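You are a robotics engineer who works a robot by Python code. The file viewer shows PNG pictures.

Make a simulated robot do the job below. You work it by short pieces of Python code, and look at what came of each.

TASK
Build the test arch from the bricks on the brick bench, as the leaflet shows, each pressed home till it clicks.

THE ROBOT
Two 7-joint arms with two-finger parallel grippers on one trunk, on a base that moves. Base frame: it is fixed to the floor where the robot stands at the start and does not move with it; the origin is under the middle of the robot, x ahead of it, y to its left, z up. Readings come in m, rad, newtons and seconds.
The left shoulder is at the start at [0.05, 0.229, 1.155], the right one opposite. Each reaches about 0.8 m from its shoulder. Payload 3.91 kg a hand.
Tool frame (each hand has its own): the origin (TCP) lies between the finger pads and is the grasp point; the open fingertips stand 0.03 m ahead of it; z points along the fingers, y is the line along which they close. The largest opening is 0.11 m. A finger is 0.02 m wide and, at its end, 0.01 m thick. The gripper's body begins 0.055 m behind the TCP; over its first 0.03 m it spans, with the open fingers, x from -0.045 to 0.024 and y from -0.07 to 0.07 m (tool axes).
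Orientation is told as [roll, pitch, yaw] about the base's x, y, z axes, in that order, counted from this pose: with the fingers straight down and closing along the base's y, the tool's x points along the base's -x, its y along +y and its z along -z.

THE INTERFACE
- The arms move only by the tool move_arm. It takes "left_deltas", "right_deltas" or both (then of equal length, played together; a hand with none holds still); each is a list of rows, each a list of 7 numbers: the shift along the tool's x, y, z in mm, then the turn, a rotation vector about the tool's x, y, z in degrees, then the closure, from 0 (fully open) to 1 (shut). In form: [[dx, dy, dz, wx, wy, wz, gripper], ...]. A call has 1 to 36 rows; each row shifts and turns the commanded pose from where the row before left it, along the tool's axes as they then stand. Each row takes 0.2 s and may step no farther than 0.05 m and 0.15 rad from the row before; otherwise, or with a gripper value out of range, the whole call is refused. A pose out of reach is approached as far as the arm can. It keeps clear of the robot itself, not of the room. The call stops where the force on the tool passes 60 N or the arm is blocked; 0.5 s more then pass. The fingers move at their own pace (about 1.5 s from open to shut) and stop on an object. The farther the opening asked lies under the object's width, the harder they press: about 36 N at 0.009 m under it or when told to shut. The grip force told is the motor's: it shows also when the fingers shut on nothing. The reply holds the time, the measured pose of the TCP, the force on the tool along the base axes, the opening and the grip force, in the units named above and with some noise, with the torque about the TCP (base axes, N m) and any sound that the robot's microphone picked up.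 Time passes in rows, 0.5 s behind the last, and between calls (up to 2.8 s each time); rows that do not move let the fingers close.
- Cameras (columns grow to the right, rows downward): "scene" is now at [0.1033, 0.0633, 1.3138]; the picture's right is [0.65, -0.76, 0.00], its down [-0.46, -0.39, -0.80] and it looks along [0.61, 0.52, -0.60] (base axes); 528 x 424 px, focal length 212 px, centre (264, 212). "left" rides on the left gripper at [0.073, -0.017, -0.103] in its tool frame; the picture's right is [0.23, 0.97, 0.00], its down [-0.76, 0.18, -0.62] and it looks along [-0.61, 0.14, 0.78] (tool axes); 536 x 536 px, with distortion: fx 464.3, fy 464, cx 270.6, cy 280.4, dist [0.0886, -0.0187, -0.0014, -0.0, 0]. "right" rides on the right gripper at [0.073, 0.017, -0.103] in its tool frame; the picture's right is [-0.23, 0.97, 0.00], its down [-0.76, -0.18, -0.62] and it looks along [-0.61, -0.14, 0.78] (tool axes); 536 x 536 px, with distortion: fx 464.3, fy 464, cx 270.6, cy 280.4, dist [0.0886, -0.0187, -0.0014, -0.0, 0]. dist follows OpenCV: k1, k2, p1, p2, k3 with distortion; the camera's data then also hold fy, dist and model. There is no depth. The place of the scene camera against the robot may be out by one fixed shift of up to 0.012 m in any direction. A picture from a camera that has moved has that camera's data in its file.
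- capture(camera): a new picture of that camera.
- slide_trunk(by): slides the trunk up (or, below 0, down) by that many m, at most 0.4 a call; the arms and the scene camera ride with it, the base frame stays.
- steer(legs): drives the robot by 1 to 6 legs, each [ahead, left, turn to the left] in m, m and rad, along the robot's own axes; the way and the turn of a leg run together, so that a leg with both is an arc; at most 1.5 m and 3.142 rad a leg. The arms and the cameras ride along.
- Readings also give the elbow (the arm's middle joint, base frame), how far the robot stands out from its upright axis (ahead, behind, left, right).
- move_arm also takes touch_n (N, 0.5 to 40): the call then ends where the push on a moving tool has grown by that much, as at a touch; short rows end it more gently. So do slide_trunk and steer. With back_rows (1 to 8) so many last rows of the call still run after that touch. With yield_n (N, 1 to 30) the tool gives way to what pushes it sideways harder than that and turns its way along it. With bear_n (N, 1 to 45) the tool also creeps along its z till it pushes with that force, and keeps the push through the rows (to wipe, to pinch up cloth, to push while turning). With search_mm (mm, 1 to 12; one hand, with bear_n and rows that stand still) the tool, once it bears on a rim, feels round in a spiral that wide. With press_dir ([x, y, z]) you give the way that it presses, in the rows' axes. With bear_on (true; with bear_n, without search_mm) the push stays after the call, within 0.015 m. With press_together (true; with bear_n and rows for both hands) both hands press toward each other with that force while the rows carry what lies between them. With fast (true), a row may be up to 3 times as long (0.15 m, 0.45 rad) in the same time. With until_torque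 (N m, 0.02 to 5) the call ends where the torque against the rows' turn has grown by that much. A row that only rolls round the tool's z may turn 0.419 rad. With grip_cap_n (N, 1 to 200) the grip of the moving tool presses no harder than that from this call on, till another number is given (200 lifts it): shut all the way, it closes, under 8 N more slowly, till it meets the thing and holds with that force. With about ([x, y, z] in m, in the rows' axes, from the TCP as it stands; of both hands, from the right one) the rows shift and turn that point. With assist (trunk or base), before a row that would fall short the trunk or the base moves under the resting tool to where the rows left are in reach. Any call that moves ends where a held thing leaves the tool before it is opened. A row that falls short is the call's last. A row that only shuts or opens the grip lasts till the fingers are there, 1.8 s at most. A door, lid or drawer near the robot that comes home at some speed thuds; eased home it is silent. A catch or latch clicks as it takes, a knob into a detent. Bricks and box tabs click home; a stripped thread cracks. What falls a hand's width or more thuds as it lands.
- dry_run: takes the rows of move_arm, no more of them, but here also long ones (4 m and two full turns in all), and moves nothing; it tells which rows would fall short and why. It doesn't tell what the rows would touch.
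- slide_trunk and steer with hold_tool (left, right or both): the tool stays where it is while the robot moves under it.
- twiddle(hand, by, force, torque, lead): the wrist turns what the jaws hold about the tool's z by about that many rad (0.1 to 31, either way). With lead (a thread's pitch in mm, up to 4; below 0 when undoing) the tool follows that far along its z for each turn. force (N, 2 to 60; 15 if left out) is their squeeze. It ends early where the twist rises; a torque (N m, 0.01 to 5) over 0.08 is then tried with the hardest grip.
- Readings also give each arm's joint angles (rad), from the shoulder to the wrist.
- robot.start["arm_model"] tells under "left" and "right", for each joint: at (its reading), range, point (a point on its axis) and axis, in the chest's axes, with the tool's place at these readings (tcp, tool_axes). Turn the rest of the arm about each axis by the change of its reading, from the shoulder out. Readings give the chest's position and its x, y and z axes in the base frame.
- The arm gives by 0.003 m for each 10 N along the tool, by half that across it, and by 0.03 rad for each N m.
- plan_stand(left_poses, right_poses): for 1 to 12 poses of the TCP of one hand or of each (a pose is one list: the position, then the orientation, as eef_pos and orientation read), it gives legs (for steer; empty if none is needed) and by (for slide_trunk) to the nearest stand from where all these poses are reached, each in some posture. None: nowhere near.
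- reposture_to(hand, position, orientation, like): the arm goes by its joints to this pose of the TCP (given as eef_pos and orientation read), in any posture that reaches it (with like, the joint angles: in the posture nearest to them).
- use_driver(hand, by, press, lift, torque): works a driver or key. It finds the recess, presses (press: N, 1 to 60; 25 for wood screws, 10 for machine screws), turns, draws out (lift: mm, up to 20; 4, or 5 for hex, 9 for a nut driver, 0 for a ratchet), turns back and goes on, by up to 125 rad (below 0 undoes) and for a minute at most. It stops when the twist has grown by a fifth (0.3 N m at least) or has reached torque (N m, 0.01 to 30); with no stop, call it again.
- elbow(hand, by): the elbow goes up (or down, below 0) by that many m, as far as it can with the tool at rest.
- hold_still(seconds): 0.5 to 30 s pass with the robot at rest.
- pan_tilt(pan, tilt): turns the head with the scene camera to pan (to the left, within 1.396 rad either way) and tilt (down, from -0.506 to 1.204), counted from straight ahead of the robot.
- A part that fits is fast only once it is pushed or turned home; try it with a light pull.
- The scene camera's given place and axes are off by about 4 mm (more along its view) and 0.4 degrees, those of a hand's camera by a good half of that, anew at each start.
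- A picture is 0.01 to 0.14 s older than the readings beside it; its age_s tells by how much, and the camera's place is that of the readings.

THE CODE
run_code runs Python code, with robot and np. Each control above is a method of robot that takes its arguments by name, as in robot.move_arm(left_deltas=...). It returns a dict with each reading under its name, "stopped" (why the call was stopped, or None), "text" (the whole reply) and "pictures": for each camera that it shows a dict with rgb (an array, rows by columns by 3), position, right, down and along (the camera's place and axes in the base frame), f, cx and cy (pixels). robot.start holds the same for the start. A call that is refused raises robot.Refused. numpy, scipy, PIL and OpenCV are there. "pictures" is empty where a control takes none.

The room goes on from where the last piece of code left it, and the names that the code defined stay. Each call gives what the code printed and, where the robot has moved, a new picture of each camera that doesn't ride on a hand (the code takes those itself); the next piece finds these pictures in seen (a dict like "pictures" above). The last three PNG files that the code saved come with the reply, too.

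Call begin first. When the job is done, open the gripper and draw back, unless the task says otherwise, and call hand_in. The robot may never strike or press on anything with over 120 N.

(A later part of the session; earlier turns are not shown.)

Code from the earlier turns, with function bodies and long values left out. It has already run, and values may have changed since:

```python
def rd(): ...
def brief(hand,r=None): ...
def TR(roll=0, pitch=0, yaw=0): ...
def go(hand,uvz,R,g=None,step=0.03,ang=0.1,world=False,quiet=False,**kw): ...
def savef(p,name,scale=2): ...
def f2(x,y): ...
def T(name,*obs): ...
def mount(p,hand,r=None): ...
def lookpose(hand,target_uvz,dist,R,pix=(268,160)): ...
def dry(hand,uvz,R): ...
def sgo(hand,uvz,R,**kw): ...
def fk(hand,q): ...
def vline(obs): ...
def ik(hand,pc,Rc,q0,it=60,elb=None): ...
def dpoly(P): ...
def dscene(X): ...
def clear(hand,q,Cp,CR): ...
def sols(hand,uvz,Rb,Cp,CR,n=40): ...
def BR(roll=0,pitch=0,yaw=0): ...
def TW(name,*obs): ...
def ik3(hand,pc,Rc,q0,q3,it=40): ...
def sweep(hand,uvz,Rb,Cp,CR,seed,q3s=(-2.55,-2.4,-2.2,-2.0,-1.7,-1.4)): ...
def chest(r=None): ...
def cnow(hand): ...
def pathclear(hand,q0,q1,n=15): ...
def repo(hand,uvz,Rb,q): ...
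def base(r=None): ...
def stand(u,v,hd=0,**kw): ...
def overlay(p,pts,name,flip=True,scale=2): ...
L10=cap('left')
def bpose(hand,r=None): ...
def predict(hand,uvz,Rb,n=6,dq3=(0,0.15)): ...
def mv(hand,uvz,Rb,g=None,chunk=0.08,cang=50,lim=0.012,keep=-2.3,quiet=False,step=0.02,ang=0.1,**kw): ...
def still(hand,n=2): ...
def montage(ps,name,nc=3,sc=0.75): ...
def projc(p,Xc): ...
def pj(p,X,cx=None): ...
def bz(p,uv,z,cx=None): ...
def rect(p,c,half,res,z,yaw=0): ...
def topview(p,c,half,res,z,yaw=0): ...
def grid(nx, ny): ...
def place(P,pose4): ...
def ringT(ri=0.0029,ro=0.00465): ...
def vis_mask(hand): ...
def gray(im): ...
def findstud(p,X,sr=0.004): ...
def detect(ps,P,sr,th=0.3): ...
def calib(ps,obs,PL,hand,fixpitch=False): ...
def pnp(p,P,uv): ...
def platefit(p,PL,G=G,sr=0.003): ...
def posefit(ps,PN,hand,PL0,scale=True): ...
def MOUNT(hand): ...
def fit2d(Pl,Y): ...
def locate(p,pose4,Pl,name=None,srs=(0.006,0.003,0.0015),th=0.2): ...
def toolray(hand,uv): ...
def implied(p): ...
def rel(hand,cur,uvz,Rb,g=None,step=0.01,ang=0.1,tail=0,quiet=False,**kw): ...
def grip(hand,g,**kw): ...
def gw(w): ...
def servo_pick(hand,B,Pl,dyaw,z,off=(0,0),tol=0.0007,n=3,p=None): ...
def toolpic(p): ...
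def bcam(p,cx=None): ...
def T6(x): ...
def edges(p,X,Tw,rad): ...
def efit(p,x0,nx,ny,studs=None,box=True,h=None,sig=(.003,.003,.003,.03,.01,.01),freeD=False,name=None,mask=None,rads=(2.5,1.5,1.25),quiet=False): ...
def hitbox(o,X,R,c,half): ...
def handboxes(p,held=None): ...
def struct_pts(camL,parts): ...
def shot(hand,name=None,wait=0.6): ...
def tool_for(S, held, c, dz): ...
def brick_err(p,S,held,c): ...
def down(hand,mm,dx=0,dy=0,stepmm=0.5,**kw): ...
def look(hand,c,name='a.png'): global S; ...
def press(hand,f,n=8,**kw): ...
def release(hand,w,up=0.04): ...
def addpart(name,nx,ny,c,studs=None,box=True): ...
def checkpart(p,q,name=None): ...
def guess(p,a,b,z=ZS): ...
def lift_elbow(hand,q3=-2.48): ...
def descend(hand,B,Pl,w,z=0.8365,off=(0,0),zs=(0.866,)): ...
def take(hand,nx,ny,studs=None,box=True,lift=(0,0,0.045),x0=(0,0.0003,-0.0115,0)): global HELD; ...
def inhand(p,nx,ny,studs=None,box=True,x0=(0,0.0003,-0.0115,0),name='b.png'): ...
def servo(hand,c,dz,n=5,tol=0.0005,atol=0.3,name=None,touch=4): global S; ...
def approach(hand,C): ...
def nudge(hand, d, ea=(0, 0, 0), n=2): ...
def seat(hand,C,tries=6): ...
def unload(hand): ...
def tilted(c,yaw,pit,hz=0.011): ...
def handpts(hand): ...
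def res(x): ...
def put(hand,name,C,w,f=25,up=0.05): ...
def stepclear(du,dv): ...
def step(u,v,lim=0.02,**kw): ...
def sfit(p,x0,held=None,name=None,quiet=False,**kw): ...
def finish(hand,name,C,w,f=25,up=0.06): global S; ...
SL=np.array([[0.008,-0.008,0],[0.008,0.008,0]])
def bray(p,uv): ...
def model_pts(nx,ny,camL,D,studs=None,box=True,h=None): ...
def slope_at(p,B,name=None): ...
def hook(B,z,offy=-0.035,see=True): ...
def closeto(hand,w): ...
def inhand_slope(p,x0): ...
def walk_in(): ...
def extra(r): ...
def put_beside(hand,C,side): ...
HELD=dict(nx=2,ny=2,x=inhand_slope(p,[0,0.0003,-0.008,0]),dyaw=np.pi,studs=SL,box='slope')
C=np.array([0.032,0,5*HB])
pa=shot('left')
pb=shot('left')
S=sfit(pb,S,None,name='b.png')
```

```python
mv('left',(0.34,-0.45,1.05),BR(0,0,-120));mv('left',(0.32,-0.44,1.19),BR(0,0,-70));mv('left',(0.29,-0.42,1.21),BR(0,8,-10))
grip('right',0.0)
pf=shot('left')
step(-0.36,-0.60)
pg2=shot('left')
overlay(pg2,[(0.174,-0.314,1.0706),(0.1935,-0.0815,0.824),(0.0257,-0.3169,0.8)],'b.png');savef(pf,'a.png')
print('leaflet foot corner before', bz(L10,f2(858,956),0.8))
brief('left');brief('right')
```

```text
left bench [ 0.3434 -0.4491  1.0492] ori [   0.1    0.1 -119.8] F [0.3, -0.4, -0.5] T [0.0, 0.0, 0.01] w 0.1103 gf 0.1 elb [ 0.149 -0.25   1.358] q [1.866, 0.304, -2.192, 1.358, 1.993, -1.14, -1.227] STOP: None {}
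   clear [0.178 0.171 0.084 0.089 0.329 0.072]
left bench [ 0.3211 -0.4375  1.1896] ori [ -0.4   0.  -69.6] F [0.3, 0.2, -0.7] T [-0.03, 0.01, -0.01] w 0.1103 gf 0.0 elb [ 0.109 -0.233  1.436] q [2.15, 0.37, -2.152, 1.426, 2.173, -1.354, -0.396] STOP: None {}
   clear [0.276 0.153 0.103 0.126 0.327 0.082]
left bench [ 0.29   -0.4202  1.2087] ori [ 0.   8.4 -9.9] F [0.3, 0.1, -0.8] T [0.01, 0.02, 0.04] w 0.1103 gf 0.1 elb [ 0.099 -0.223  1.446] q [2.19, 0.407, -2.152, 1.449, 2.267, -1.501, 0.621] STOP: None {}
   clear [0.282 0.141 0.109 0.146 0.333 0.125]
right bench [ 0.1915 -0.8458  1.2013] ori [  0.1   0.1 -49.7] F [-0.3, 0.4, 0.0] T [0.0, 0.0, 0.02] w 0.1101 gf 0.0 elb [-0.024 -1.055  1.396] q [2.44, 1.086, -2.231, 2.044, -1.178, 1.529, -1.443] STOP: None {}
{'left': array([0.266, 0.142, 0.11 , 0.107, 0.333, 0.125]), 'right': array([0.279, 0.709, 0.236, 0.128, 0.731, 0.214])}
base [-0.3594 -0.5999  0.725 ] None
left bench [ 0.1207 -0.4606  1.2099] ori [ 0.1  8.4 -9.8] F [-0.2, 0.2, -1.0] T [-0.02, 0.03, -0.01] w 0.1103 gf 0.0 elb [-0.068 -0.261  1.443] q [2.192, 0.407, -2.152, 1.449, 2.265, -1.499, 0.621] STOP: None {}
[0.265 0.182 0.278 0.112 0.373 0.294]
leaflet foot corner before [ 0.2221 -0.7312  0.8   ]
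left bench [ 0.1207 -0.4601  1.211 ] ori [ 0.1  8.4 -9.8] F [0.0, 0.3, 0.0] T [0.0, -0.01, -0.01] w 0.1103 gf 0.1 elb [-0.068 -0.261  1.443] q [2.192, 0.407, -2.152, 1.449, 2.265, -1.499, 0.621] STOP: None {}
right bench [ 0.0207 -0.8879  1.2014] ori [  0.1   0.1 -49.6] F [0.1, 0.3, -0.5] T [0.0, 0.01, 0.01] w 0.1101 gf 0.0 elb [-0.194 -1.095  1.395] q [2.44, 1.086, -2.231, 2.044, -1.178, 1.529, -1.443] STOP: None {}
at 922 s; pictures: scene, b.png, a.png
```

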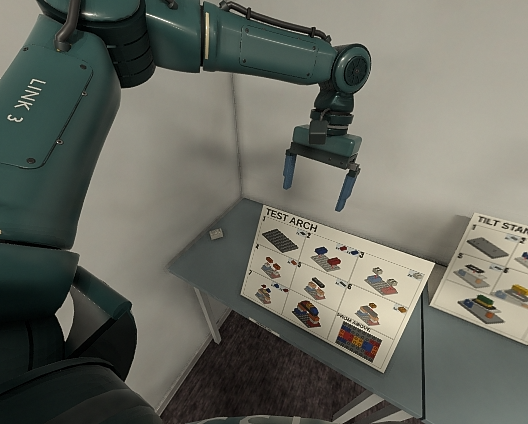

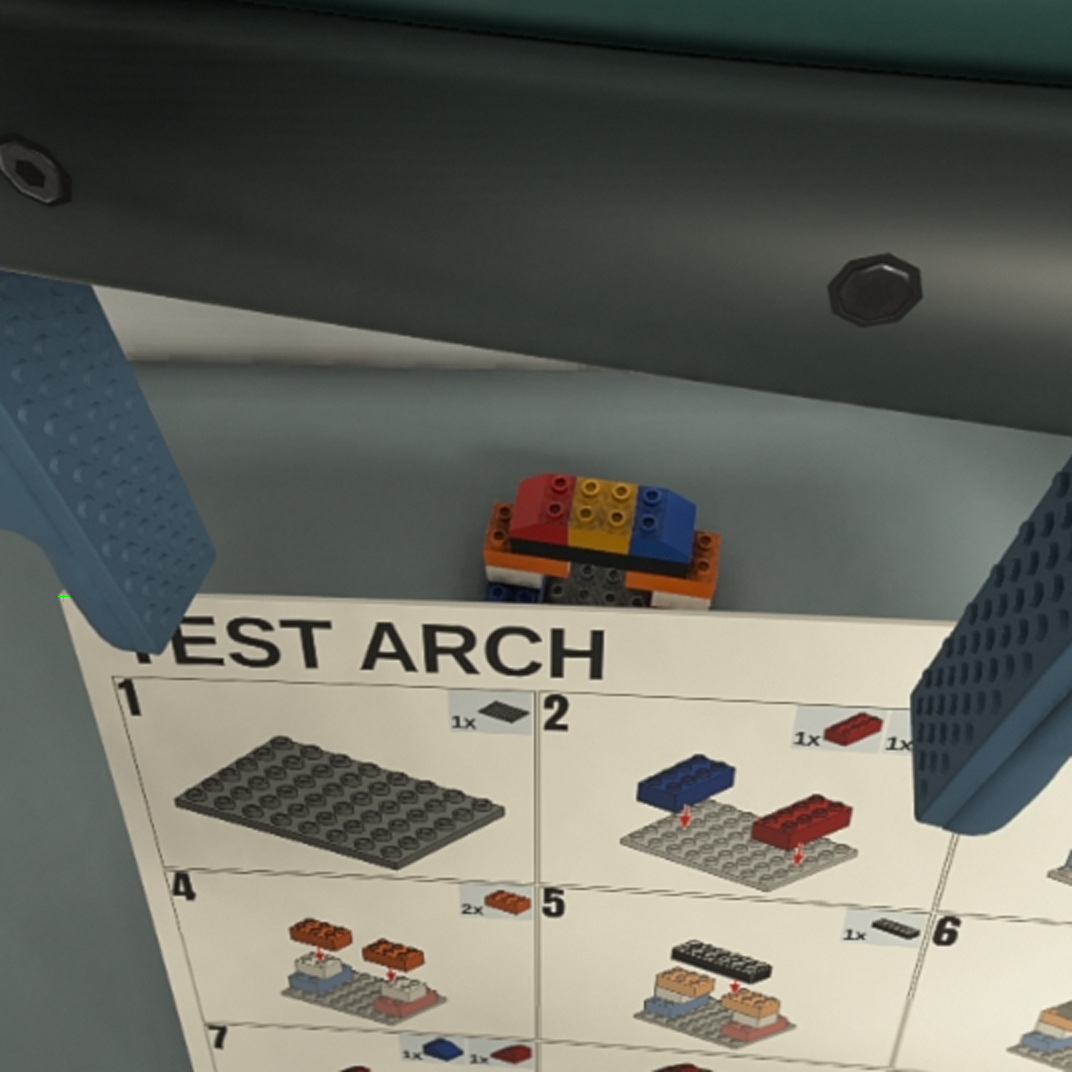

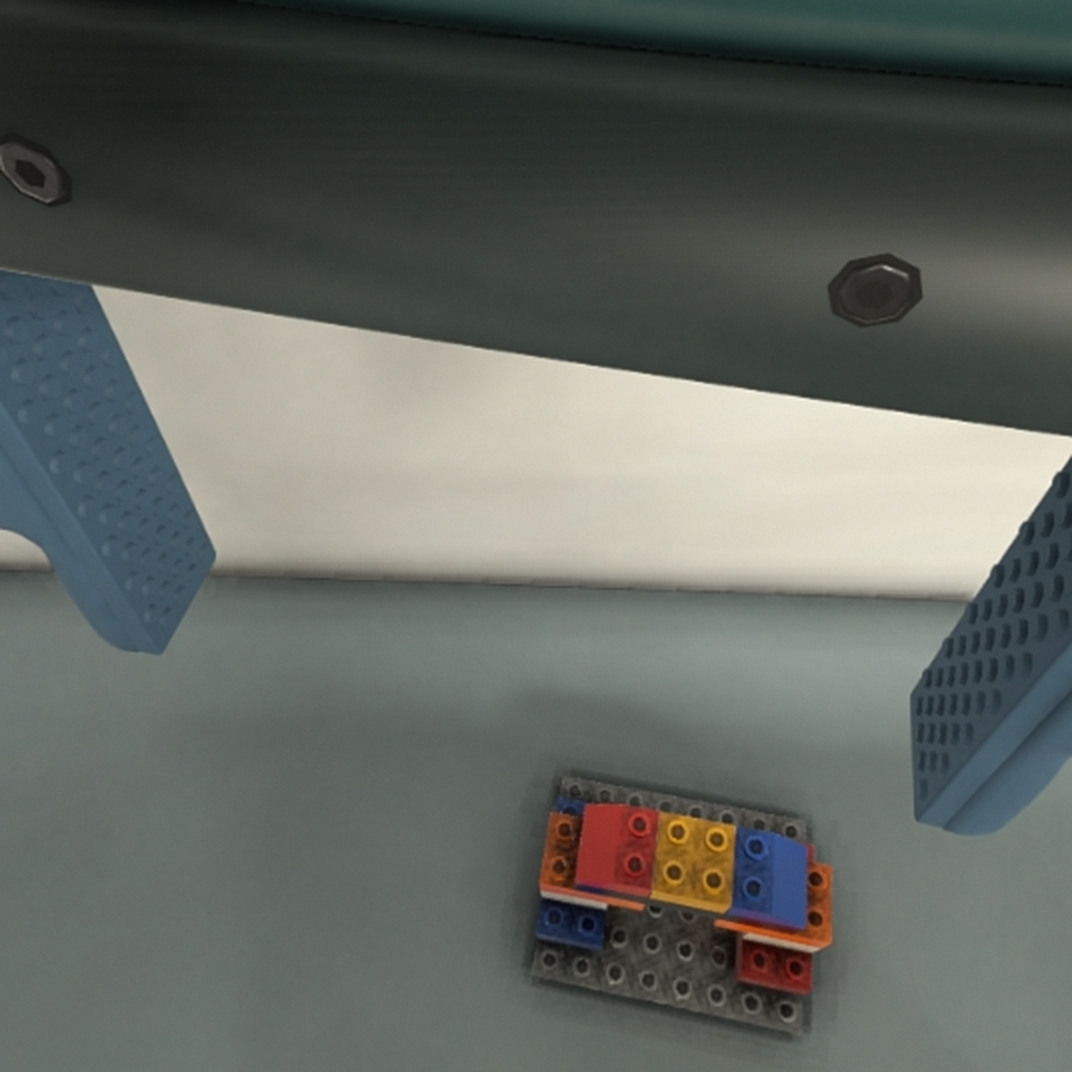

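Request:
hand_in()

```text
Handed in.
```

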